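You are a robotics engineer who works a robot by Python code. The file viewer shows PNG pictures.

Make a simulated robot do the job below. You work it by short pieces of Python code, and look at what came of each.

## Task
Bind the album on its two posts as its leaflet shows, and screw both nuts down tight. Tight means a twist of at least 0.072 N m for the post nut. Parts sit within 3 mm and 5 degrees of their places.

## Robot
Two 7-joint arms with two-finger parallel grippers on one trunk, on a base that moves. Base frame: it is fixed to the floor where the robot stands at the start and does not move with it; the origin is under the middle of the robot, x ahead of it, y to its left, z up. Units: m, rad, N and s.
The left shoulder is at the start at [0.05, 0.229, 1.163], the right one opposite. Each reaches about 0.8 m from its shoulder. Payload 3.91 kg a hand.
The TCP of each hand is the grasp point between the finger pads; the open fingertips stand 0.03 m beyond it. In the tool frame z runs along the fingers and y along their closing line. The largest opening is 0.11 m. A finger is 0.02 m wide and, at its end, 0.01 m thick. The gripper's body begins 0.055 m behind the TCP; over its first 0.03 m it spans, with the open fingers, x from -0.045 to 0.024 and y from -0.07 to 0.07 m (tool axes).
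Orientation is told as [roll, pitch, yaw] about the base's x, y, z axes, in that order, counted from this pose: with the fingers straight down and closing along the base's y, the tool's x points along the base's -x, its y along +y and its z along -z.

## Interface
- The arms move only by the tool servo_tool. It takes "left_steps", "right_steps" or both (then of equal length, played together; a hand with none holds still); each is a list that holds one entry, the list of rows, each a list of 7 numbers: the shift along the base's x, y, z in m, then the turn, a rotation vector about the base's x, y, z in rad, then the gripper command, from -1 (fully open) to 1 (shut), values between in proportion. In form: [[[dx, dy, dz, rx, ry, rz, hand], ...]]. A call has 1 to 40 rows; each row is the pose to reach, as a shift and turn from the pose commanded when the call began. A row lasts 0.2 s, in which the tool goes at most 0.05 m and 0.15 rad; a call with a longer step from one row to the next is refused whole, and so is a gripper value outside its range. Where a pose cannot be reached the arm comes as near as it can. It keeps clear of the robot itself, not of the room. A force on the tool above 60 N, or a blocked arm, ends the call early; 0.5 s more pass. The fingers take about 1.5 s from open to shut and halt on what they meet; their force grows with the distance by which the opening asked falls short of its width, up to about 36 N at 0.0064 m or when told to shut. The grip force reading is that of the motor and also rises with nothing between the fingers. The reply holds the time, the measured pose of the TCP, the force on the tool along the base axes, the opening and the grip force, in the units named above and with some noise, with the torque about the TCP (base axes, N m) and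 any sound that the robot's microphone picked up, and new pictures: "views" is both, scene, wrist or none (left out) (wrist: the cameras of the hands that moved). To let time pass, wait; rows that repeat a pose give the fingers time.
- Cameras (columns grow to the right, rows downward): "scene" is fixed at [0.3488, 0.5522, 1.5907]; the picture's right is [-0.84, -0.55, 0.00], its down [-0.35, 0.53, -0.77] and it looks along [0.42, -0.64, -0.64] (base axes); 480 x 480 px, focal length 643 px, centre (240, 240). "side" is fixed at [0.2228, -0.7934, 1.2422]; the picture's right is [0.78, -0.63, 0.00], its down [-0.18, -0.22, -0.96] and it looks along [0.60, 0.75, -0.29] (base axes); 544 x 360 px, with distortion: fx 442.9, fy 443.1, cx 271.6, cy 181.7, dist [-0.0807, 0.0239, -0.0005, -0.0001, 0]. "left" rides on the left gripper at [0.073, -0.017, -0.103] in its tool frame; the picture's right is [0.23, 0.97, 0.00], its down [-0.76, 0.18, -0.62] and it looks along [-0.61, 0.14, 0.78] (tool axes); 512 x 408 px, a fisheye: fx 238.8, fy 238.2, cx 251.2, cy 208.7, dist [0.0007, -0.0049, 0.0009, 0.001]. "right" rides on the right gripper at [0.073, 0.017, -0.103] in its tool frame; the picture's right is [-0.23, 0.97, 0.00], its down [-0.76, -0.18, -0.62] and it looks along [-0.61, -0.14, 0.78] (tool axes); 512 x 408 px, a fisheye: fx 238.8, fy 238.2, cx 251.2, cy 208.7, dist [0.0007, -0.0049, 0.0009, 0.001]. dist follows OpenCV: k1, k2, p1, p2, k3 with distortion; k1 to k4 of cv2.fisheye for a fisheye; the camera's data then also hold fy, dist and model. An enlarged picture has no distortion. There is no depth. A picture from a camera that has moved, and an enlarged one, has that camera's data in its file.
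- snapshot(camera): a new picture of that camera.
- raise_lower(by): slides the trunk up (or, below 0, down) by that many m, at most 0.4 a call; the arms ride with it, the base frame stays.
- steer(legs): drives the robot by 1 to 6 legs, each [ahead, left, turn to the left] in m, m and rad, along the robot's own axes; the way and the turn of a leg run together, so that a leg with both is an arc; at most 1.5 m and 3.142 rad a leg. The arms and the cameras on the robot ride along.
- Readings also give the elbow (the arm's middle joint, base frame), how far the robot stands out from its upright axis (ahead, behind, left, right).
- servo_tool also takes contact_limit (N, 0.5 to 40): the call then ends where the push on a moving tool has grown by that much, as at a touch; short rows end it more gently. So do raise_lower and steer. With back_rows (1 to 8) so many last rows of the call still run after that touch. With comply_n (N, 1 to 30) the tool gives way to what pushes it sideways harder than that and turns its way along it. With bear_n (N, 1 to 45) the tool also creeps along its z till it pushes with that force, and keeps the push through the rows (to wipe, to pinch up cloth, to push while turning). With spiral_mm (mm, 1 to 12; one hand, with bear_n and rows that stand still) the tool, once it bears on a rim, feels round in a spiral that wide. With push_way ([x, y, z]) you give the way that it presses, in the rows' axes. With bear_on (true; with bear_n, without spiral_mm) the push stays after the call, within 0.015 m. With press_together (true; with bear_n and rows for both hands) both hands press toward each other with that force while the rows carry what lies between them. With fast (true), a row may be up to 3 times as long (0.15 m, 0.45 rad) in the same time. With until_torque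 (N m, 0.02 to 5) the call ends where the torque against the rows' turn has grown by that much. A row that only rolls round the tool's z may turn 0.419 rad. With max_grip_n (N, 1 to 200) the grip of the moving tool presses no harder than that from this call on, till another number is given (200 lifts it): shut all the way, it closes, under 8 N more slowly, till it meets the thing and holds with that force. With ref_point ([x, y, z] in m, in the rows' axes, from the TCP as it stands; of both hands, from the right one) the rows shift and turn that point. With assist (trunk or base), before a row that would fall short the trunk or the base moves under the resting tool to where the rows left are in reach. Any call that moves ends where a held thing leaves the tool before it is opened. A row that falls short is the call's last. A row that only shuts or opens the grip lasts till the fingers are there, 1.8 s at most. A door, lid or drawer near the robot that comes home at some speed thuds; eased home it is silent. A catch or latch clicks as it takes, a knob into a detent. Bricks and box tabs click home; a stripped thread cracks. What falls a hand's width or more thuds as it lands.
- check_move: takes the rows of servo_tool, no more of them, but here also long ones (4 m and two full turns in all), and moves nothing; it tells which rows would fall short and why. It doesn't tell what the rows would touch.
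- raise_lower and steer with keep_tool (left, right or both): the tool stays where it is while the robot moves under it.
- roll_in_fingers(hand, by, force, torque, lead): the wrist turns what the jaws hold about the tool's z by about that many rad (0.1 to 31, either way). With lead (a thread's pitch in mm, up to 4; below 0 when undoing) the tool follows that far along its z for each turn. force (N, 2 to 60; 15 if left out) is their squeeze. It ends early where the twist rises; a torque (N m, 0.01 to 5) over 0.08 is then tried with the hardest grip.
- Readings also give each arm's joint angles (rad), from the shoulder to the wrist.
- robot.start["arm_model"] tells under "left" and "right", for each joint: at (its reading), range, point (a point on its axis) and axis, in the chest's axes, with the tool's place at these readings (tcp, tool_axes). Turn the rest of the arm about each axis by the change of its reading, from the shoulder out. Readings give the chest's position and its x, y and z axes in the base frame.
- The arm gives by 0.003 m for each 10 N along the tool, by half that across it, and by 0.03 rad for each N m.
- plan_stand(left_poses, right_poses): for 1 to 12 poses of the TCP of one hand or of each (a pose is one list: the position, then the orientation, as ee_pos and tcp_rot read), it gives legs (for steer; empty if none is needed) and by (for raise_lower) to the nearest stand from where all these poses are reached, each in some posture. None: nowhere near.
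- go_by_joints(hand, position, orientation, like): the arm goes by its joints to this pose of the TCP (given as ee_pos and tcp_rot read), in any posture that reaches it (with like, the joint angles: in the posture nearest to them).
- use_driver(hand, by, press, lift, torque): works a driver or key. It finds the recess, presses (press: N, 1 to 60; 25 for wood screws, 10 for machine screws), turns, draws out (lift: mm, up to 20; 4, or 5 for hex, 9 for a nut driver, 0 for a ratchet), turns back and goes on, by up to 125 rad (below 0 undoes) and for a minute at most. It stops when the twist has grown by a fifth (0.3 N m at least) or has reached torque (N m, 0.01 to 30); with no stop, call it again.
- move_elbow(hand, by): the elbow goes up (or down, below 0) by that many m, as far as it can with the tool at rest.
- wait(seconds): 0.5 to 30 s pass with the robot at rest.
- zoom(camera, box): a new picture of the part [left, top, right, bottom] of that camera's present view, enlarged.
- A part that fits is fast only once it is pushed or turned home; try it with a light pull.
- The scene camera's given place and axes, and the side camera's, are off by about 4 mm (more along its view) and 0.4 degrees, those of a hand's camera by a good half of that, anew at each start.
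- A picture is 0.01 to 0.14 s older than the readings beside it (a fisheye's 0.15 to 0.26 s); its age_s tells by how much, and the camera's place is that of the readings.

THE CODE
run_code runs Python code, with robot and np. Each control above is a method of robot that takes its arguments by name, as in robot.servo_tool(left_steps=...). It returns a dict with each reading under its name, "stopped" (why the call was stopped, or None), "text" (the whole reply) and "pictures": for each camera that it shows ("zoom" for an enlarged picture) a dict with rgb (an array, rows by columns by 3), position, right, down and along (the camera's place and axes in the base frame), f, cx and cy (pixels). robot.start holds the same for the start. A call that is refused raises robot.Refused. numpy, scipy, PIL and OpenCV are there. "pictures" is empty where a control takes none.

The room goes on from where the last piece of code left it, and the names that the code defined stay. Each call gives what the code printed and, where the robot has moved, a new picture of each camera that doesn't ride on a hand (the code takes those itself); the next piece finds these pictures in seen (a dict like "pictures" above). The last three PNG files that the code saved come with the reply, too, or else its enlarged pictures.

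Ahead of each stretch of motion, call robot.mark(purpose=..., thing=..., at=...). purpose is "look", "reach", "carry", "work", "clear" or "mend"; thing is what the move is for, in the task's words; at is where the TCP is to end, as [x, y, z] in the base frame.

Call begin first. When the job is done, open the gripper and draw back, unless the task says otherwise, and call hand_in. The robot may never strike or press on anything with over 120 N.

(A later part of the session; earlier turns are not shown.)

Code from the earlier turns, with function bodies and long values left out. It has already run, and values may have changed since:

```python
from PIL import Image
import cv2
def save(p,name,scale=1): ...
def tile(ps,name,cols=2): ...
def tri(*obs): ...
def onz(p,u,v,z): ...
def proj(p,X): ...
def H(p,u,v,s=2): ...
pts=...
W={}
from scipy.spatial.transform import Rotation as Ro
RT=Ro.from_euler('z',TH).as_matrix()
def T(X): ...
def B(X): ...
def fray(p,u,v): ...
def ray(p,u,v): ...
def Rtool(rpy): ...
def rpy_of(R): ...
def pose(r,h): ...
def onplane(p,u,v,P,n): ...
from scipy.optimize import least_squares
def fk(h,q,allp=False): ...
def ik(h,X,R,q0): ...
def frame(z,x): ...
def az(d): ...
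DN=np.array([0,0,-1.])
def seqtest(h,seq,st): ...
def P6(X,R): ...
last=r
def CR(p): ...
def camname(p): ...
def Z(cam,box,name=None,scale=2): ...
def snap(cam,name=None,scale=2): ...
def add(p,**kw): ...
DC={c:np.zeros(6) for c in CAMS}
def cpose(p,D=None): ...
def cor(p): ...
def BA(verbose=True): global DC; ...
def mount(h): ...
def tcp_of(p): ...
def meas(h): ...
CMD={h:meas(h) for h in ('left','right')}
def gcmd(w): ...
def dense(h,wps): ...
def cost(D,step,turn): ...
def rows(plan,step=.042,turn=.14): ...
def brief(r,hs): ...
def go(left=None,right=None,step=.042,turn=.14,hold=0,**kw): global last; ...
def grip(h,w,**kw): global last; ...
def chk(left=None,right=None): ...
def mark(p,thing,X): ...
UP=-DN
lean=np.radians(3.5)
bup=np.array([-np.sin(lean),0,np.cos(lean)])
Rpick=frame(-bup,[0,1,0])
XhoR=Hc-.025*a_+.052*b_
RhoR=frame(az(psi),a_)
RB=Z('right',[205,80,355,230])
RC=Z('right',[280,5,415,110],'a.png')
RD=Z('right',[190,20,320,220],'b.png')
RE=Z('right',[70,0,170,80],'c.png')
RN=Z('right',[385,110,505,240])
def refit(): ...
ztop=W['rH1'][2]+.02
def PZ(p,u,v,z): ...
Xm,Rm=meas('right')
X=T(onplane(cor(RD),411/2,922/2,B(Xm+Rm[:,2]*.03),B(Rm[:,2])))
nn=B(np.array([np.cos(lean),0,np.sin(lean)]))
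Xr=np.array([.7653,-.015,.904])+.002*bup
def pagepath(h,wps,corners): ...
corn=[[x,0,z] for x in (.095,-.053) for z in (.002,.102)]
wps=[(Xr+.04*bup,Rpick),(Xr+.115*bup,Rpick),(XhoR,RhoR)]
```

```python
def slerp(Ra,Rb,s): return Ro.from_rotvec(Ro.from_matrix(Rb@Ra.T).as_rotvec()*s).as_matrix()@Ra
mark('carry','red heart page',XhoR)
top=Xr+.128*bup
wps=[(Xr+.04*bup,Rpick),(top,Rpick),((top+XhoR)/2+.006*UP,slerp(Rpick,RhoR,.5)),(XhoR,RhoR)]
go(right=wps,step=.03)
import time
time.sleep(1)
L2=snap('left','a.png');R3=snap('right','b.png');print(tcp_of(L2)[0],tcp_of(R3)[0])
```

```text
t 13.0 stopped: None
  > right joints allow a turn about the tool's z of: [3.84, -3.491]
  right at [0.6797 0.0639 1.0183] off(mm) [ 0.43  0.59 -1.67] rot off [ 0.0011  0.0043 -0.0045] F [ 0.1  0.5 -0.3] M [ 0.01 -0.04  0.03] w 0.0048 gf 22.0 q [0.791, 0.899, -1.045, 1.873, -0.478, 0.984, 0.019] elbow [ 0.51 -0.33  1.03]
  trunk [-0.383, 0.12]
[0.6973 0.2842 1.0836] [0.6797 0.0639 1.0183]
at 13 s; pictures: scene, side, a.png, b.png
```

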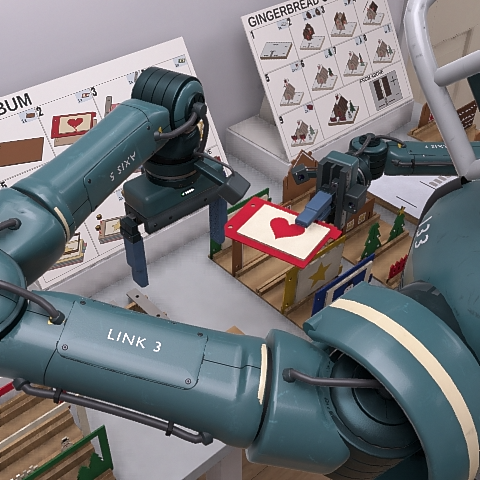

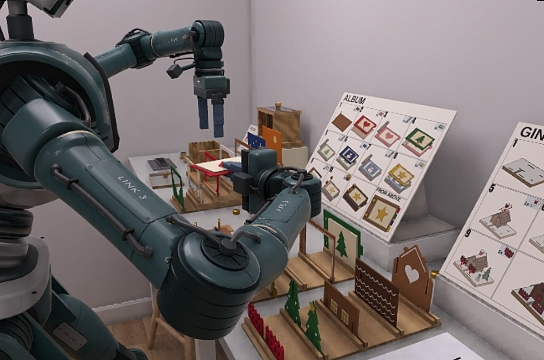

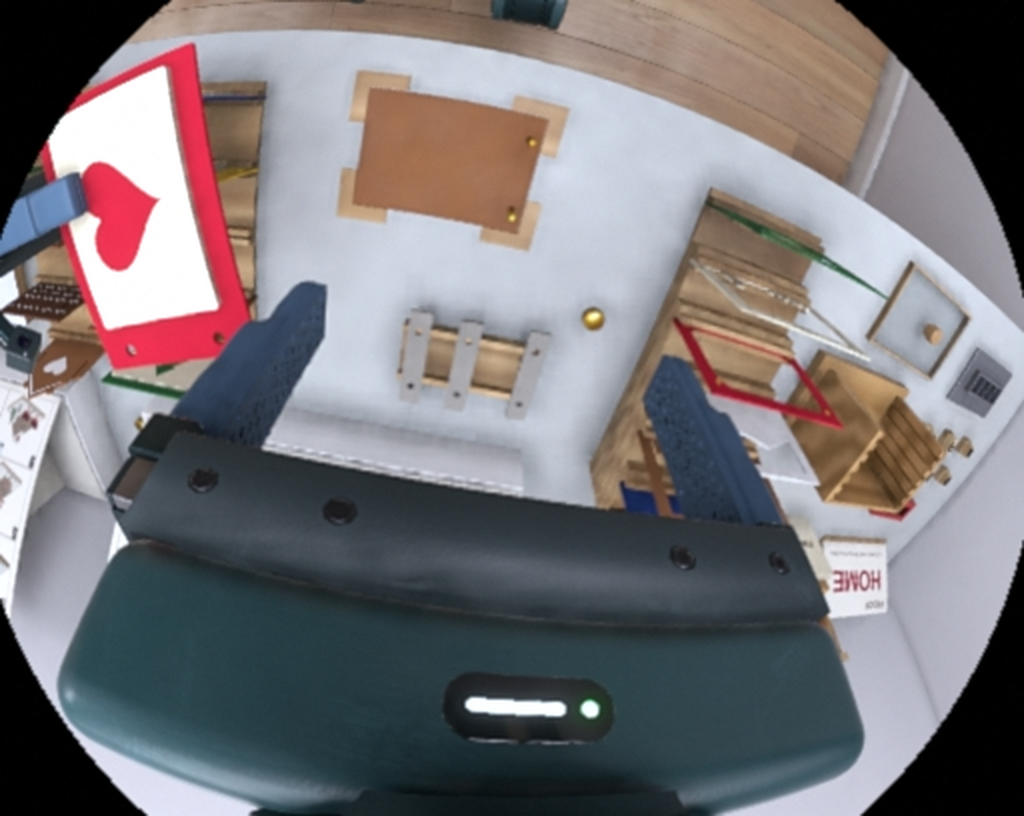

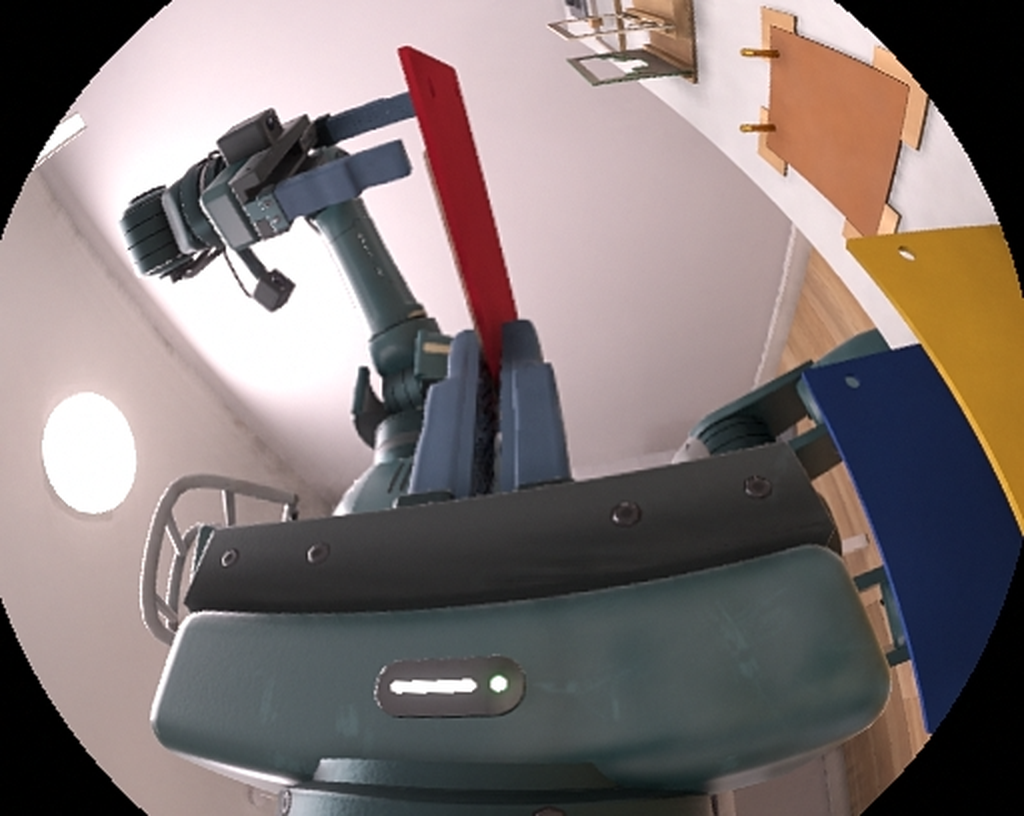

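```python
def projm(p,X):   # X in table axes, (n,3); corrected camera
    o,R=cpose(p);c=(np.atleast_2d(X)@RT.T-o)@R
    if p.get('model')=='fisheye':
        r=np.hypot(c[:,0],c[:,1]);th=np.arctan2(r,c[:,2]);k=p['dist']
        td=th*(1+k[0]*th**2+k[1]*th**4+k[2]*th**6+k[3]*th**8)
        return np.c_[p['cx']+p['f']*td*c[:,0]/r,p['cy']+p['fy']*td*c[:,1]/r]
    return np.c_[p['cx']+p['f']*c[:,0]/c[:,2],p['cy']+p.get('fy',p['f'])*c[:,1]/c[:,2]]
def ZX(cam,X,pad=8,name=None,minw=40):
    p=snap(cam);uv=projm(p,X);lo=uv.min(0)-pad;hi=uv.max(0)+pad
    c=(lo+hi)/2;hw=np.maximum((hi-lo)/2,minw/2);h,w=p['rgb'].shape[:2]
    return Z(cam,[max(0,c[0]-hw[0]),max(0,c[1]-hw[1]),min(w,c[0]+hw[0]),min(h,c[1]+hw[1])],name)
def circ(c,r,n=48):
    t=np.linspace(0,2*np.pi,n+1);return np.array(c)+r*np.c_[np.cos(t),np.sin(t),0*t]
def rect(a0,a1,b,n=0): return np.array([[a0,-b,n],[a1,-b,n],[a1,b,n],[a0,b,n],[a0,-b,n]],float)
def overlay(p,curves,name=None,s=2,col=(0,255,255)):
    im=np.ascontiguousarray(cv2.resize(np.asarray(p['rgb']).astype(np.uint8),None,fx=s,fy=s,interpolation=cv2.INTER_CUBIC))
    for c in curves:
        uv=projm(p,c)*s-.5
        cv2.polylines(im,[np.round(uv*16).astype(np.int32)],False,col,1,cv2.LINE_AA,4)
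    if name: Image.fromarray(im).save(name)
    return im
def pagecurves(X,R,a0=-.07): return [X+c@R.T for c in (rect(a0,.07,.05),circ([.06,.03,0],.0034),circ([.06,-.03,0],.0034))]
Xm,Rm=meas('right')
PR=np.c_[Rm[:,0],-Rm[:,2],-Rm[:,1]];print(np.linalg.det(PR),PR)
PR=np.c_[Rm[:,0],Rm[:,2],-Rm[:,1]];print(np.linalg.det(PR))
PX=Xm+Rm@np.array([.025,.0005,.0515])
cv_=pagecurves(PX,PR)
A1=ZX('scene',cv_[0]);A2=ZX('left',cv_[0])
overlay(A1,cv_,'a.png');overlay(A2,cv_,'b.png')
RF=Z('right',[360,0,470,125],'c.png')
```

```text
-1.0000000000000009 [[ 0.9671  0.2545  0.0043]
 [ 0.2545 -0.9671 -0.0011]
 [-0.0039 -0.0022  1.    ]]
1.0000000000000009
at 13 s; pictures: a.png, b.png, c.png
```

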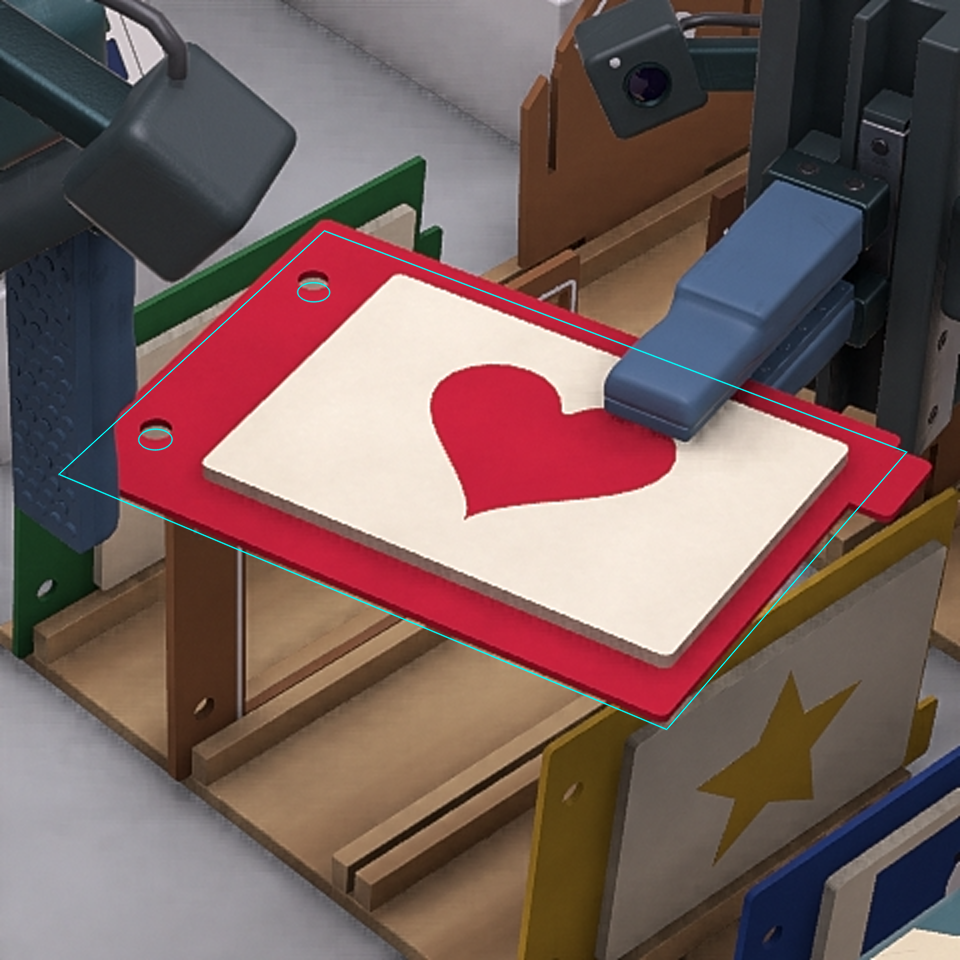

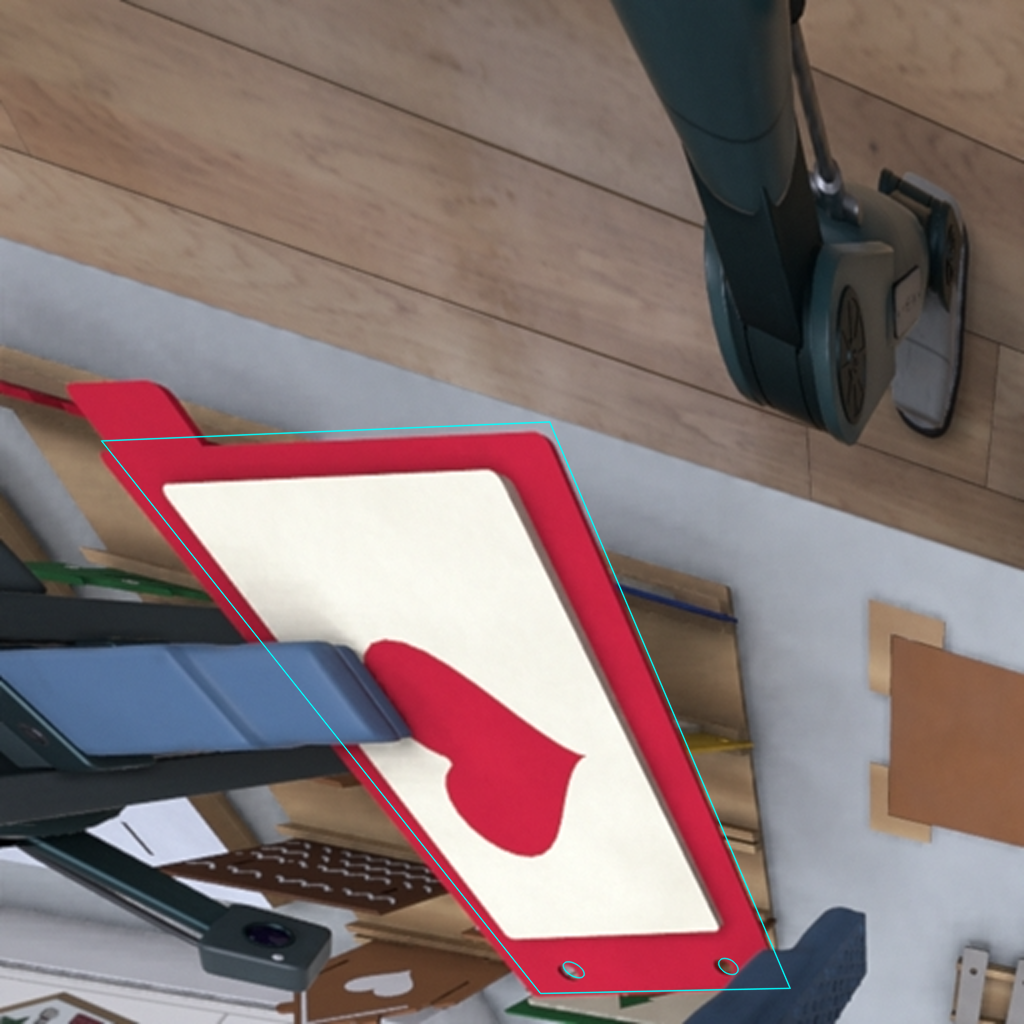

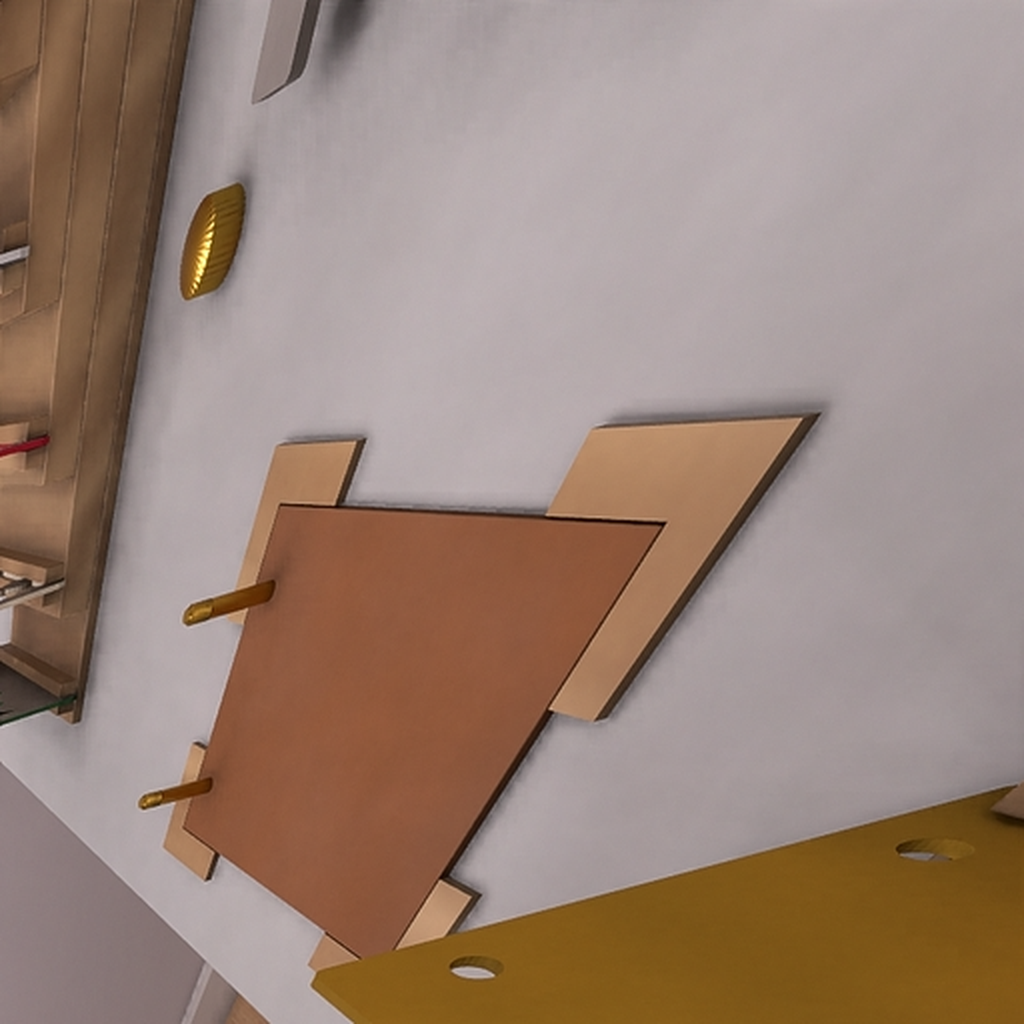

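```python
hA=T(tri((cor(A1),313/2,281/2),(cor(A2),568/2,969/2))[0]);hB=T(tri((cor(A1),157/2,429/2),(cor(A2),724/2,966/2))[0])
print(hA,hB,np.linalg.norm(hA-hB),PX+PR@[.06,-.03,0],PX+PR@[.06,.03,0])
bdir=(hB-hA);bdir[2]=0;bdir/=np.linalg.norm(bdir);adir=np.cross(bdir,UP)
GOFF=.022     # grip line this far from the hole line
XhoL=(hA+hB)/2-GOFF*adir+.025*UP;RhoL=frame(DN,-adir);print(XhoL,adir)
mark('reach','red heart page',XhoL)
pre=XhoL+.018*UP
go(left=[((CMD['left'][0]+pre)/2*[1,1,0]+[0,0,1.08],slerp(CMD['left'][1],RhoL,.5)),(pre,RhoL,.11)],step=.03)
L3=snap('left','a.png');R3=snap('right','b.png')
F1=Z('left',[130,125,190,185]);F2=Z('left',[300,160,360,220]);tile([F1,F2],'c.png')
```

```text
[0.7479 0.1148 1.0291] [0.7366 0.1674 1.0249] 0.0539603191109048 [0.7565 0.1063 1.0176] [0.7412 0.1643 1.0177]
[0.7207 0.1365 1.052 ] [0.9777 0.21   0.    ]
t 14.9 stopped: None
  > left joints allow a turn about the tool's z of: [1.396, -5.236]
  left at [0.7203 0.137  1.0701] off(mm) [-0.37  0.47  0.08] rot off [ 0.0024  0.0004 -0.0031] F [ 0.  -0.8  1. ] M [ 0.03  0.02 -0.02] w 0.1099 gf 0.1 q [1.89, 0.29, -1.632, 1.695, -1.264, 1.569, -1.541] elbow [0.65 0.42 1.26]
  trunk [-0.383, 0.12]
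at 15 s; pictures: scene, side, a.png, b.png, c.png
```

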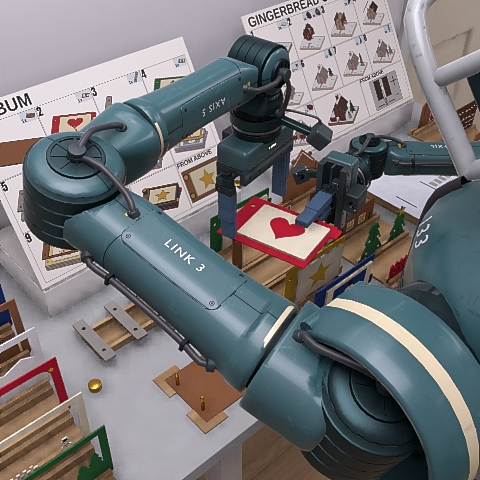

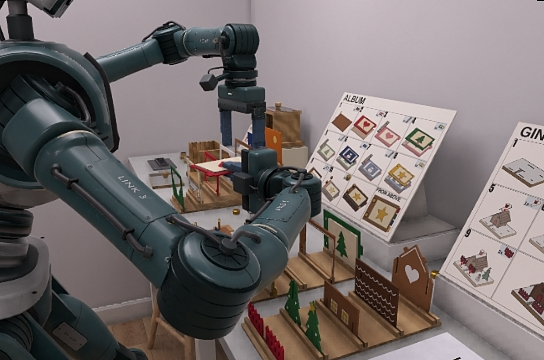

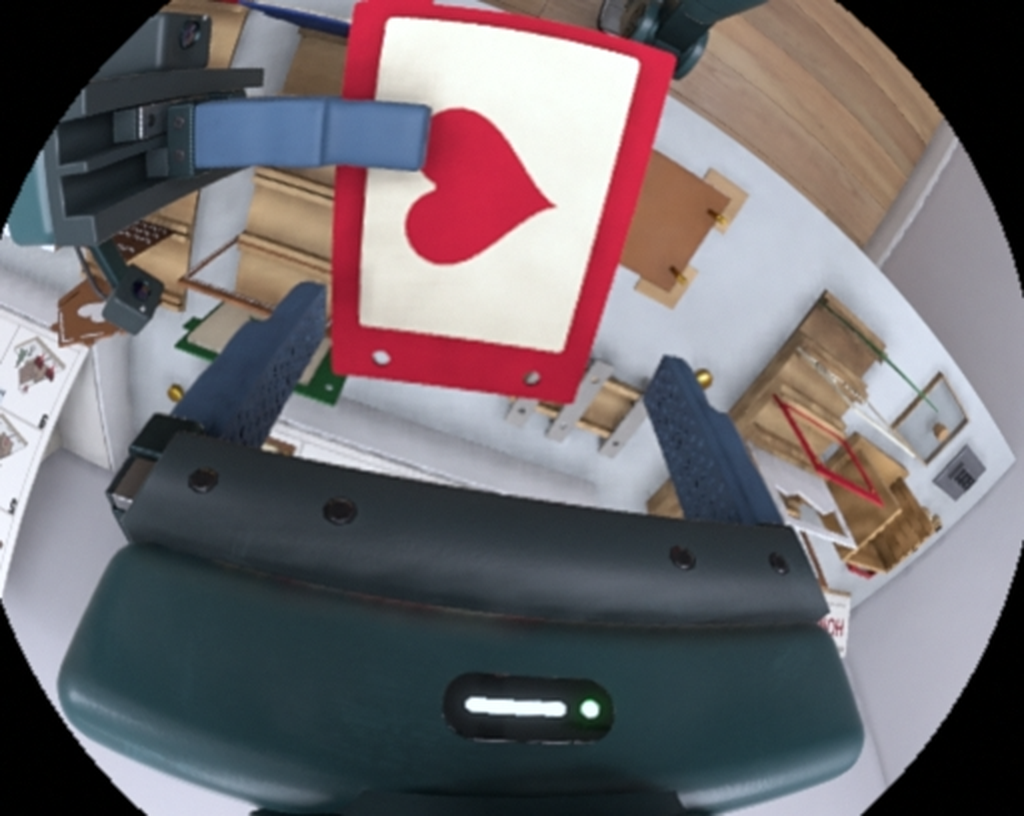

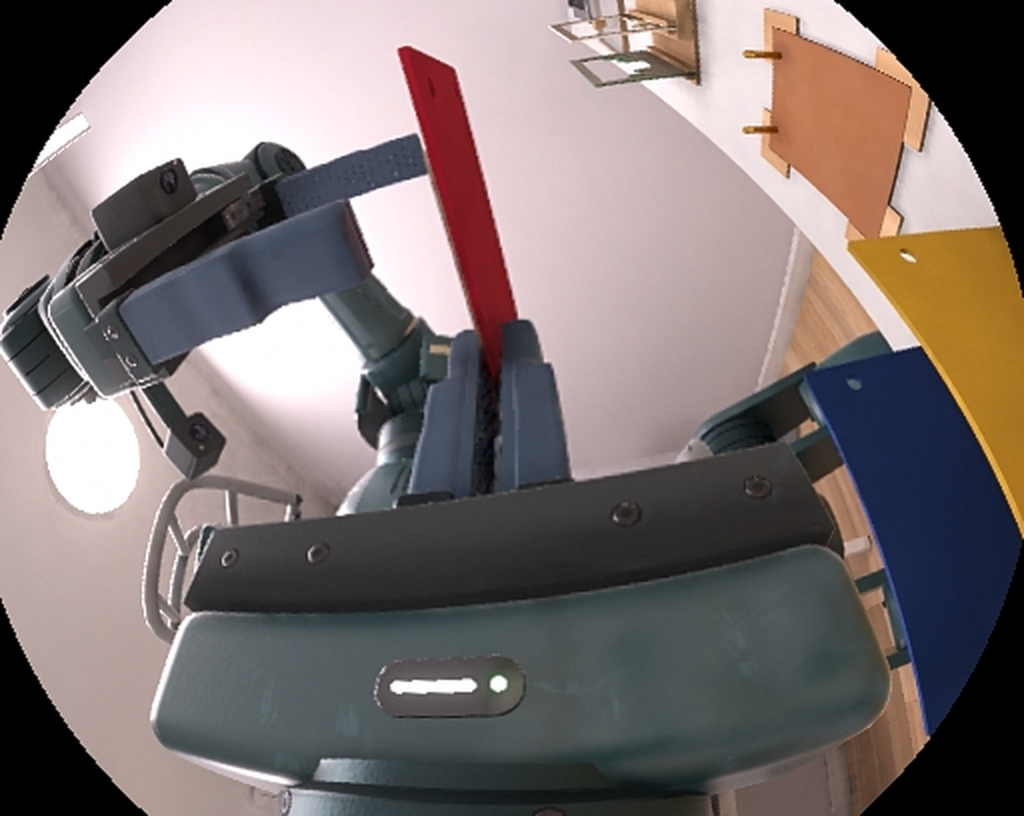

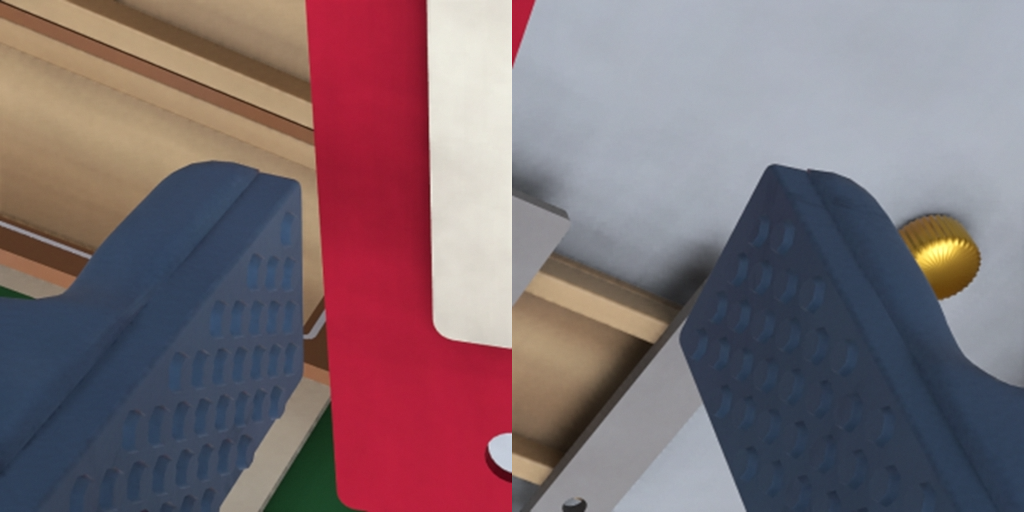

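```python
def toolray(p,u,v,d):
    m,Rm=mount(p['cam']);R=Rm@Ro.from_rotvec(d[3:]).as_matrix()
    return m+Rm@d[:3],R@np.array([(u-p['cx'])/p['f'],(v-p['cy'])/p['f'],1])
def toolproj(p,X,d):
    m,Rm=mount(p['cam']);R=Rm@Ro.from_rotvec(d[3:]).as_matrix();c=(np.atleast_2d(X)-(m+Rm@d[:3]))@R
    return np.c_[p['cx']+p['f']*c[:,0]/c[:,2],p['cy']+p['f']*c[:,1]/c[:,2]]
FO=[(F1,301,181,1,-1),(F1,303,377,-1,-1),(F2,261,163,1,1),(F2,167,342,-1,1)]
for p,u,v,sx,sy in FO:
    o,d=toolray(p,u,v,np.zeros(6));print(o+d*(.03-o[2])/d[2])
def f(x):
    r=[]
    for p,u,v,sx,sy in FO: r+=list((toolproj(p,[sx*x[6],sy*.055,.03],x[:6])[0]-[u,v])/2)
    return np.r_[r,x[:3]/.003,x[3:6]/.003]
s=least_squares(f,np.r_[np.zeros(6),.01],x_scale=1e-3);print(s.x*1000,s.fun)
DCF=s.x[:6]
from scipy.ndimage import map_coordinates,gaussian_filter
def seg(p0,p1,n):
    p0=np.array(p0,float);p1=np.array(p1,float);t=np.linspace(0,1,n)[:,None]
    return p0+(p1-p0)*t,np.tile((p1-p0)/np.linalg.norm(p1-p0),(n,1))
def edgefind(p,Pw,Tw,rng):
    if '_f' not in p: p['_f']=gaussian_filter(np.asarray(p['rgb']).astype(float),(.7,.7,0))
    im=p['_f'];uv=projm(p,Pw);t=projm(p,Pw+1e-4*Tw)-uv;t/=np.linalg.norm(t,axis=1)[:,None];n=np.c_[-t[:,1],t[:,0]]
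    s=np.arange(-rng-1,rng+1.01,.25);Q=uv[:,None,:]+s[None,:,None]*n[:,None,:]
    ok=(Q.min((1,2))>1)&(Q[...,0].max(1)<im.shape[1]-1)&(Q[...,1].max(1)<im.shape[0]-1)
    V=np.stack([map_coordinates(im[...,c],[Q[...,1]-.5,Q[...,0]-.5],order=1,mode='nearest') for c in range(3)],-1)
    g=np.linalg.norm(V[:,8:]-V[:,:-8],axis=2);k=g.argmax(1);ok&=(g.max(1)>10)&(k>0)&(k<g.shape[1]-1)
    return uv+s[4:-4][k][:,None]*n,n,ok
def fitpose(ps,model,X,R,rngs=(12,6,3,2),tilt=None):
    Pm=np.vstack([m[0] for m in model]);Tm=np.vstack([m[1] for m in model]);Rin=R
    for rng in rngs:
        E=[edgefind(p,X+Pm@R.T,Tm@R.T,rng) for p in ps]
        def f(x):
            Rr=Ro.from_rotvec(x[3:]).as_matrix()@R;Pw=X+x[:3]+Pm@Rr.T
            r=np.concatenate([((projm(p,Pw)-q)*n).sum(1)[ok] for p,(q,n,ok) in zip(ps,E)])
            r=np.sign(r)*np.sqrt(np.log1p((r/(rng/6))**2))
            if tilt: r=np.r_[r,(Rr[:,2]-Rin[:,2])/tilt]
            return r
        s=least_squares(f,np.zeros(6),x_scale=1e-3)
        X=X+s.x[:3];R=Ro.from_rotvec(s.x[3:]).as_matrix()@R
    print('fit pts',len(s.fun),'inliers',int((np.abs(s.fun)<1.1).sum()))
    return X,R
P1=Z('left',[155,0,350,210])
cv_=pagecurves(PX,PR);overlay(P1,cv_,'a.png')
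```

```text
[ 0.0088 -0.0577  0.03  ]
[-0.0106 -0.0577  0.03  ]
[0.0088 0.0538 0.03  ]
[-0.011   0.0538  0.03  ]
[ 2.106  -0.7066  1.6528  0.2464  0.3218 -1.178   9.6639] [-0.0227 -0.4281  0.0621  0.6596 -0.1887  0.3841  0.2091 -0.6233  0.702
 -0.2355  0.5509  0.0821  0.1073 -0.3927]
at 15 s; pictures: a.png
```

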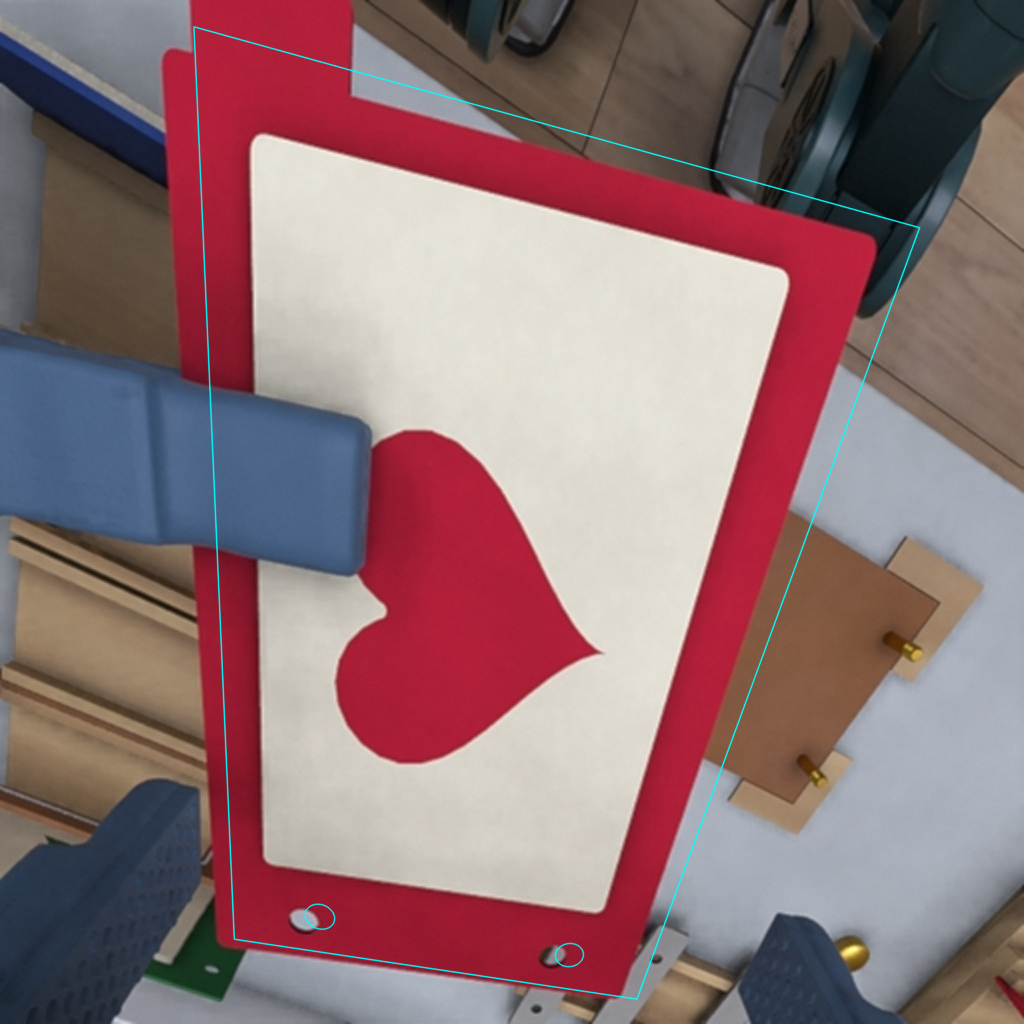

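```python
DC['left']=DCF.copy()
OUT=[seg([-.066,.05,0],[.066,.05,0],40),seg([-.066,-.05,0],[.066,-.05,0],40),seg([.07,-.046,0],[.07,.046,0],30),seg([-.07,-.046,0],[-.07,.046,0],30)]
X1,R1_=fitpose([P1],OUT,PX+PR@[.002,-.002,0],PR,rngs=(16,8,4,2,2))
print(X1,R1_,PR.T@(X1-PX))
overlay(P1,pagecurves(X1,R1_),'a.png')
def inpage(p,u,v,X,R,n=0): return R.T@(T(onplane(cor(p),u/2,v/2,B(X+R[:,2]*n),B(R[:,2])))-X)
for u,v in [(251,200),(262,800),(500,196),(430,887),(770,350),(623,850)]: print(inpage(P1,u,v,X1,R1_,.003))
print(PZ(P1,938,603,.802),PZ(P1,793,803,.802))
```

```text
fit pts 126 inliers 107
[0.6926 0.1183 1.0146] [[ 0.9653 -0.2611 -0.    ]
 [ 0.2611  0.9653  0.0084]
 [-0.0022 -0.0081  1.    ]] [ 0.0013 -0.0022 -0.0032]
[-0.0576 -0.0381  0.003 ]
[ 0.0298 -0.0382  0.003 ]
[-0.064  -0.0045  0.003 ]
[ 0.0441 -0.0016  0.003 ]
[-0.0554  0.0383  0.003 ]
[0.028  0.0386 0.003 ]
[0.6329 0.3042 0.802 ] [0.7315 0.3051 0.802 ]
at 15 s; pictures: a.png
```

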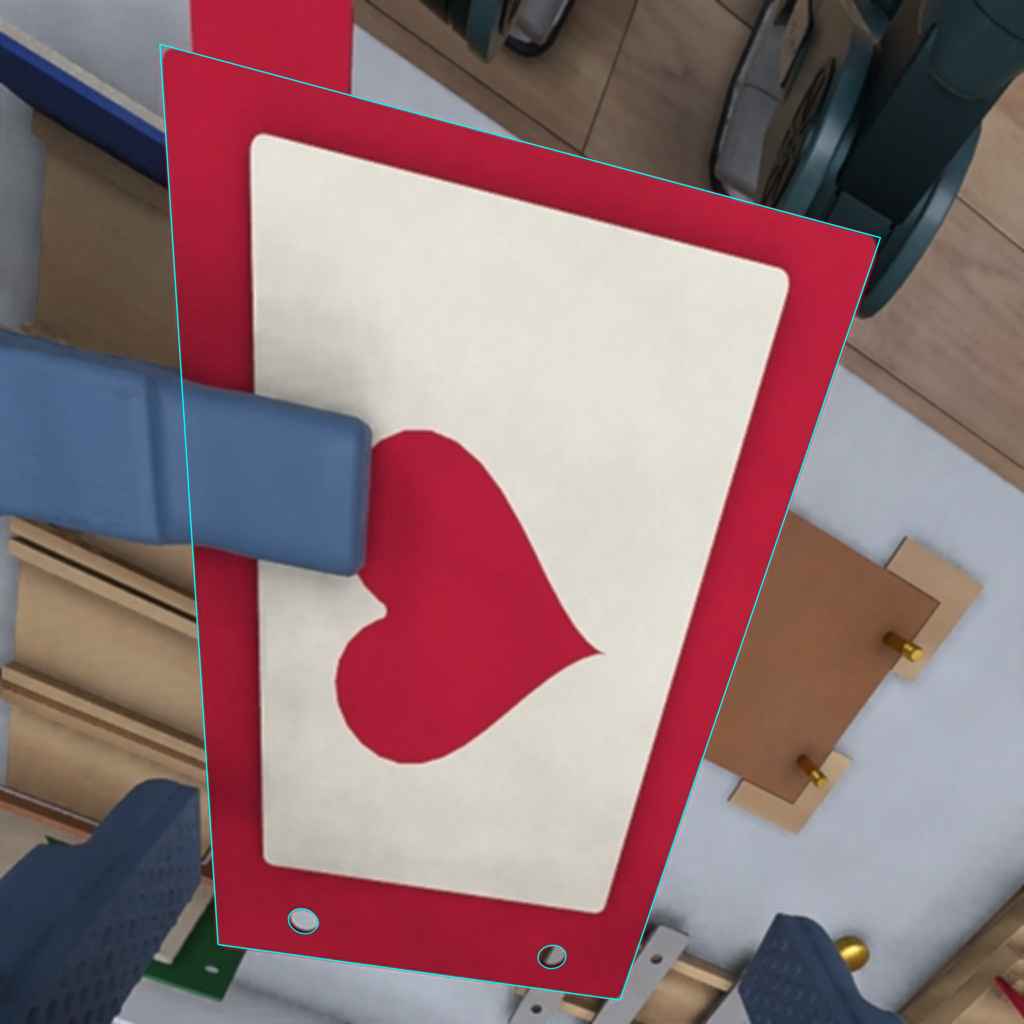

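```python
GA=.03;GN=.024
def lefttarget(X,R):
    Xt=X+R@[GA,0,GN];Rt=frame(-R[:,2],-R[:,0]);return Xt,Rt
def tocmd(h,Xt,Rt):
    Xm,Rm=meas(h);return Xt+CMD[h][0]-Xm,CMD[h][1]@Rm.T@Rt
Xt,Rt=tocmd('left',*lefttarget(X1,R1_));print(Xt)
mark('reach','red heart page',Xt)
go(left=[(Xt+.014*UP,Rt),(Xt,Rt)],step=.012,hold=1)
def seepage(X,R,name='a.png',model=None,rngs=(12,6,3,2),tilt=None):
    p=Z('left',[145,0,370,215])
    X,R=fitpose([p],model or OUT,X,R,rngs,tilt)
    overlay(p,pagecurves(X,R),name)
    Xm,Rm=tcp_of(p);print('page',X,'TCP in page mm',R.T@(Xm-X)*1e3,'rot',Ro.from_matrix(R.T@Rm@np.diag([-1,1,-1])).as_rotvec())
    return X,R,p
X1,R1_,p=seepage(X1,R1_)
Z('right',[170,10,290,180],'b.png')
```

```text
[0.7219 0.1258 1.0385]
t 16.1 stopped: None
  > left joints allow a turn about the tool's z of: [1.571, -5.061]
  left at [0.7221 0.1248 1.0394] off(mm) [ 0.18 -1.04  0.92] rot off [ 0.0065  0.0012 -0.0023] F [ 0.3  0.7 -0.1] M [ 0.03 -0.02 -0.01] w 0.1099 gf 0.1 q [1.84, 0.262, -1.669, 1.691, -1.316, 1.511, -1.468] elbow [0.65 0.42 1.24]
  trunk [-0.383, 0.12]
fit pts 101 inliers 86
page [0.6926 0.1187 1.0144] TCP in page mm [29.9969 -2.0046 25.0844] rot [ 0.0055 -0.0009  0.003 ]
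at 16 s; pictures: scene, side, a.png, b.png
```

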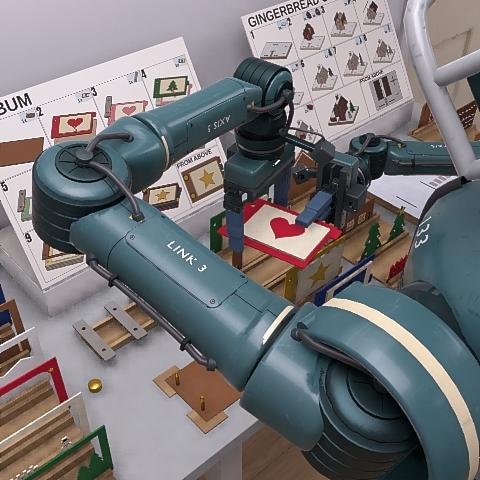

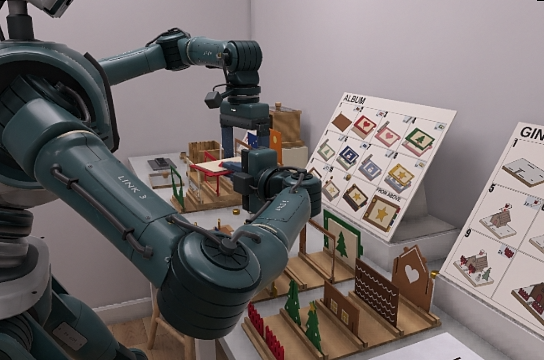

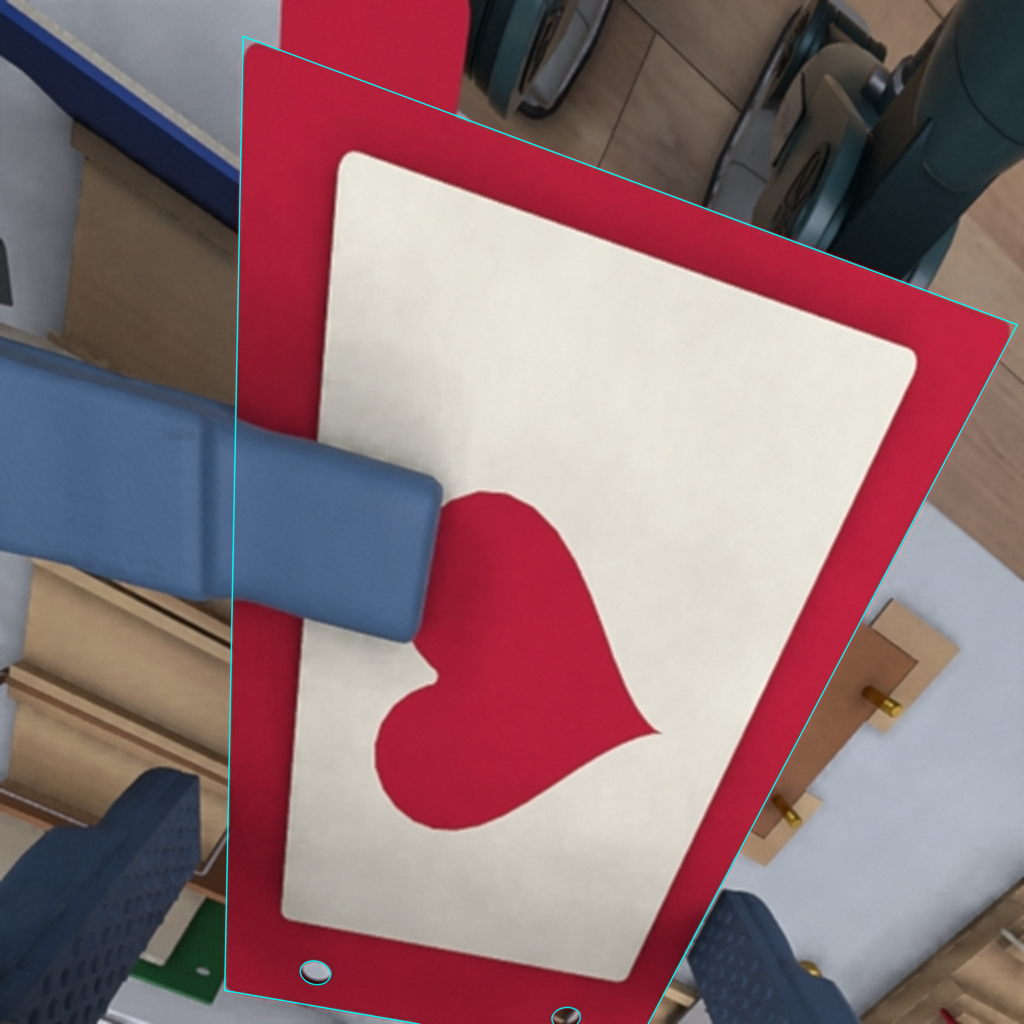

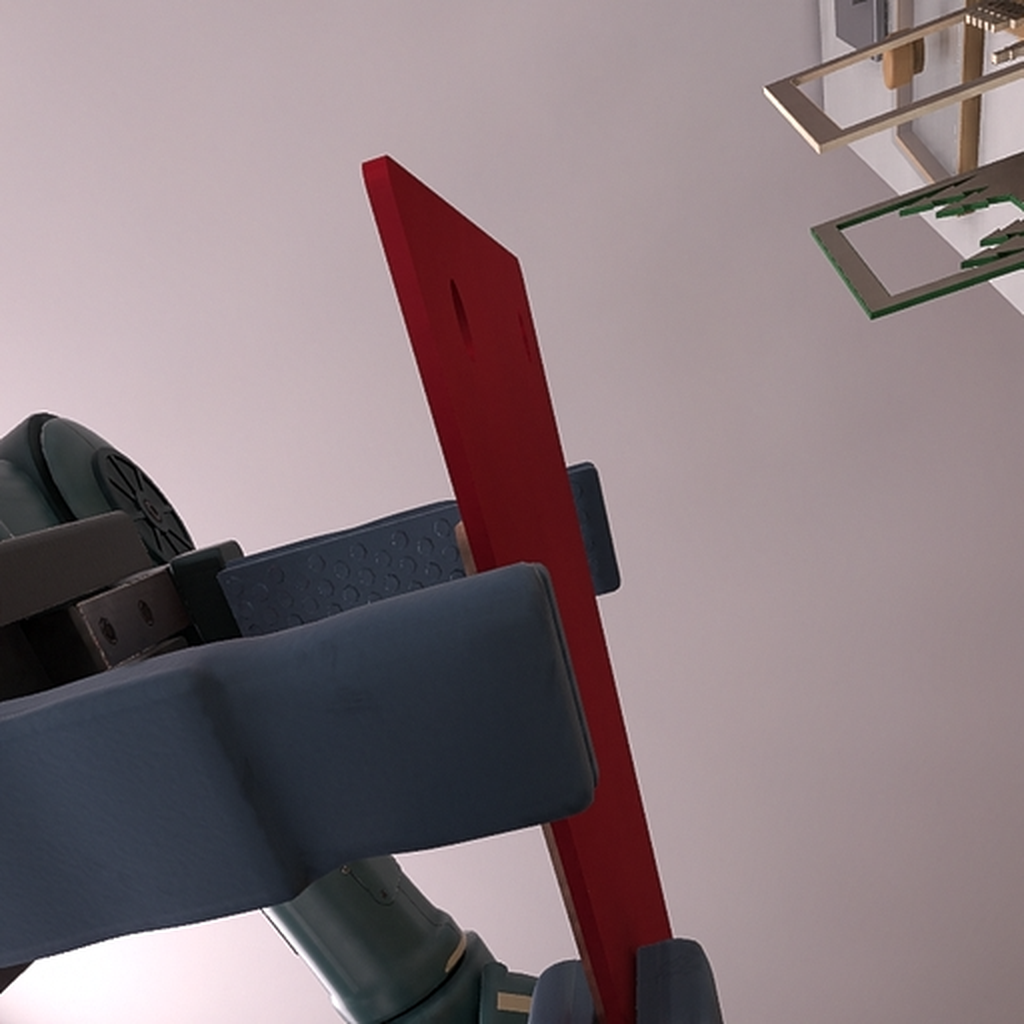

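```python
Xt,Rt=tocmd('left',*lefttarget(X1,R1_))
go(left=[(Xt,CMD['left'][1],.106)],max_grip_n=22)
grip('left',0)
def seepage(X,R,name='a.png',model=None,rngs=(12,6,3,2),tilt=None):
    p=Z('left',[145,0,375,240])
    X,R=fitpose([p],model or OUT,X,R,rngs,tilt)
    overlay(p,pagecurves(X,R),name)
    Xm,Rm=tcp_of(p);print('page',X,'TCP in page mm',R.T@(Xm-X)*1e3,'rot',Ro.from_matrix(R.T@Rm@np.diag([-1,1,-1])).as_rotvec())
    return X,R,p
X1,R1_,p=seepage(X1,R1_)
brief(last,['right'])
```

```text
t 16.8 stopped: None
  > left joints allow a turn about the tool's z of: [1.571, -5.061]
  left at [0.724  0.1267 1.0383] off(mm) [ 2.62 -1.07  0.92] rot off [-0.0004  0.0037 -0.0016] F [-0.2  0.3  1.8] M [ 0.01 -0.01  0.  ] w 0.1059 gf 0.1 q [1.834, 0.271, -1.667, 1.695, -1.314, 1.506, -1.473] elbow [0.65 0.42 1.24]
  trunk [-0.383, 0.12]
t 17.6 stopped: None
  > left joints allow a turn about the tool's z of: [1.571, -5.061]
  left at [0.7222 0.1269 1.037 ] off(mm) [ 0.81 -0.84 -0.33] rot off [ 0.0058  0.0001 -0.0006] F [ 0.1 -0.9  0.1] M [ 0.03 -0.04  0.01] w 0.099 gf 20.7 q [1.838, 0.267, -1.669, 1.696, -1.318, 1.51, -1.468] elbow [0.65 0.42 1.24]
  trunk [-0.383, 0.12]
fit pts 127 inliers 120
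page [0.6928 0.1191 1.0146] TCP in page mm [30.3396 -0.3838 22.5376] rot [ 0.0086 -0.0027  0.0031]
t 17.6 stopped: None
  > left joints allow a turn about the tool's z of: [1.571, -5.061]
  right at [0.6806 0.0643 1.0204] off(mm) [1.33 0.97 0.39] rot off [-0.0024  0.0016 -0.0025] F [-0.2  0.3 -0.2] M [-0.05 -0.01  0.06] w 0.0048 gf 21.6 q [0.792, 0.901, -1.047, 1.873, -0.48, 0.984, 0.021] elbow [ 0.52 -0.33  1.02]
  trunk [-0.383, 0.12]
at 18 s; pictures: scene, side, a.png
```

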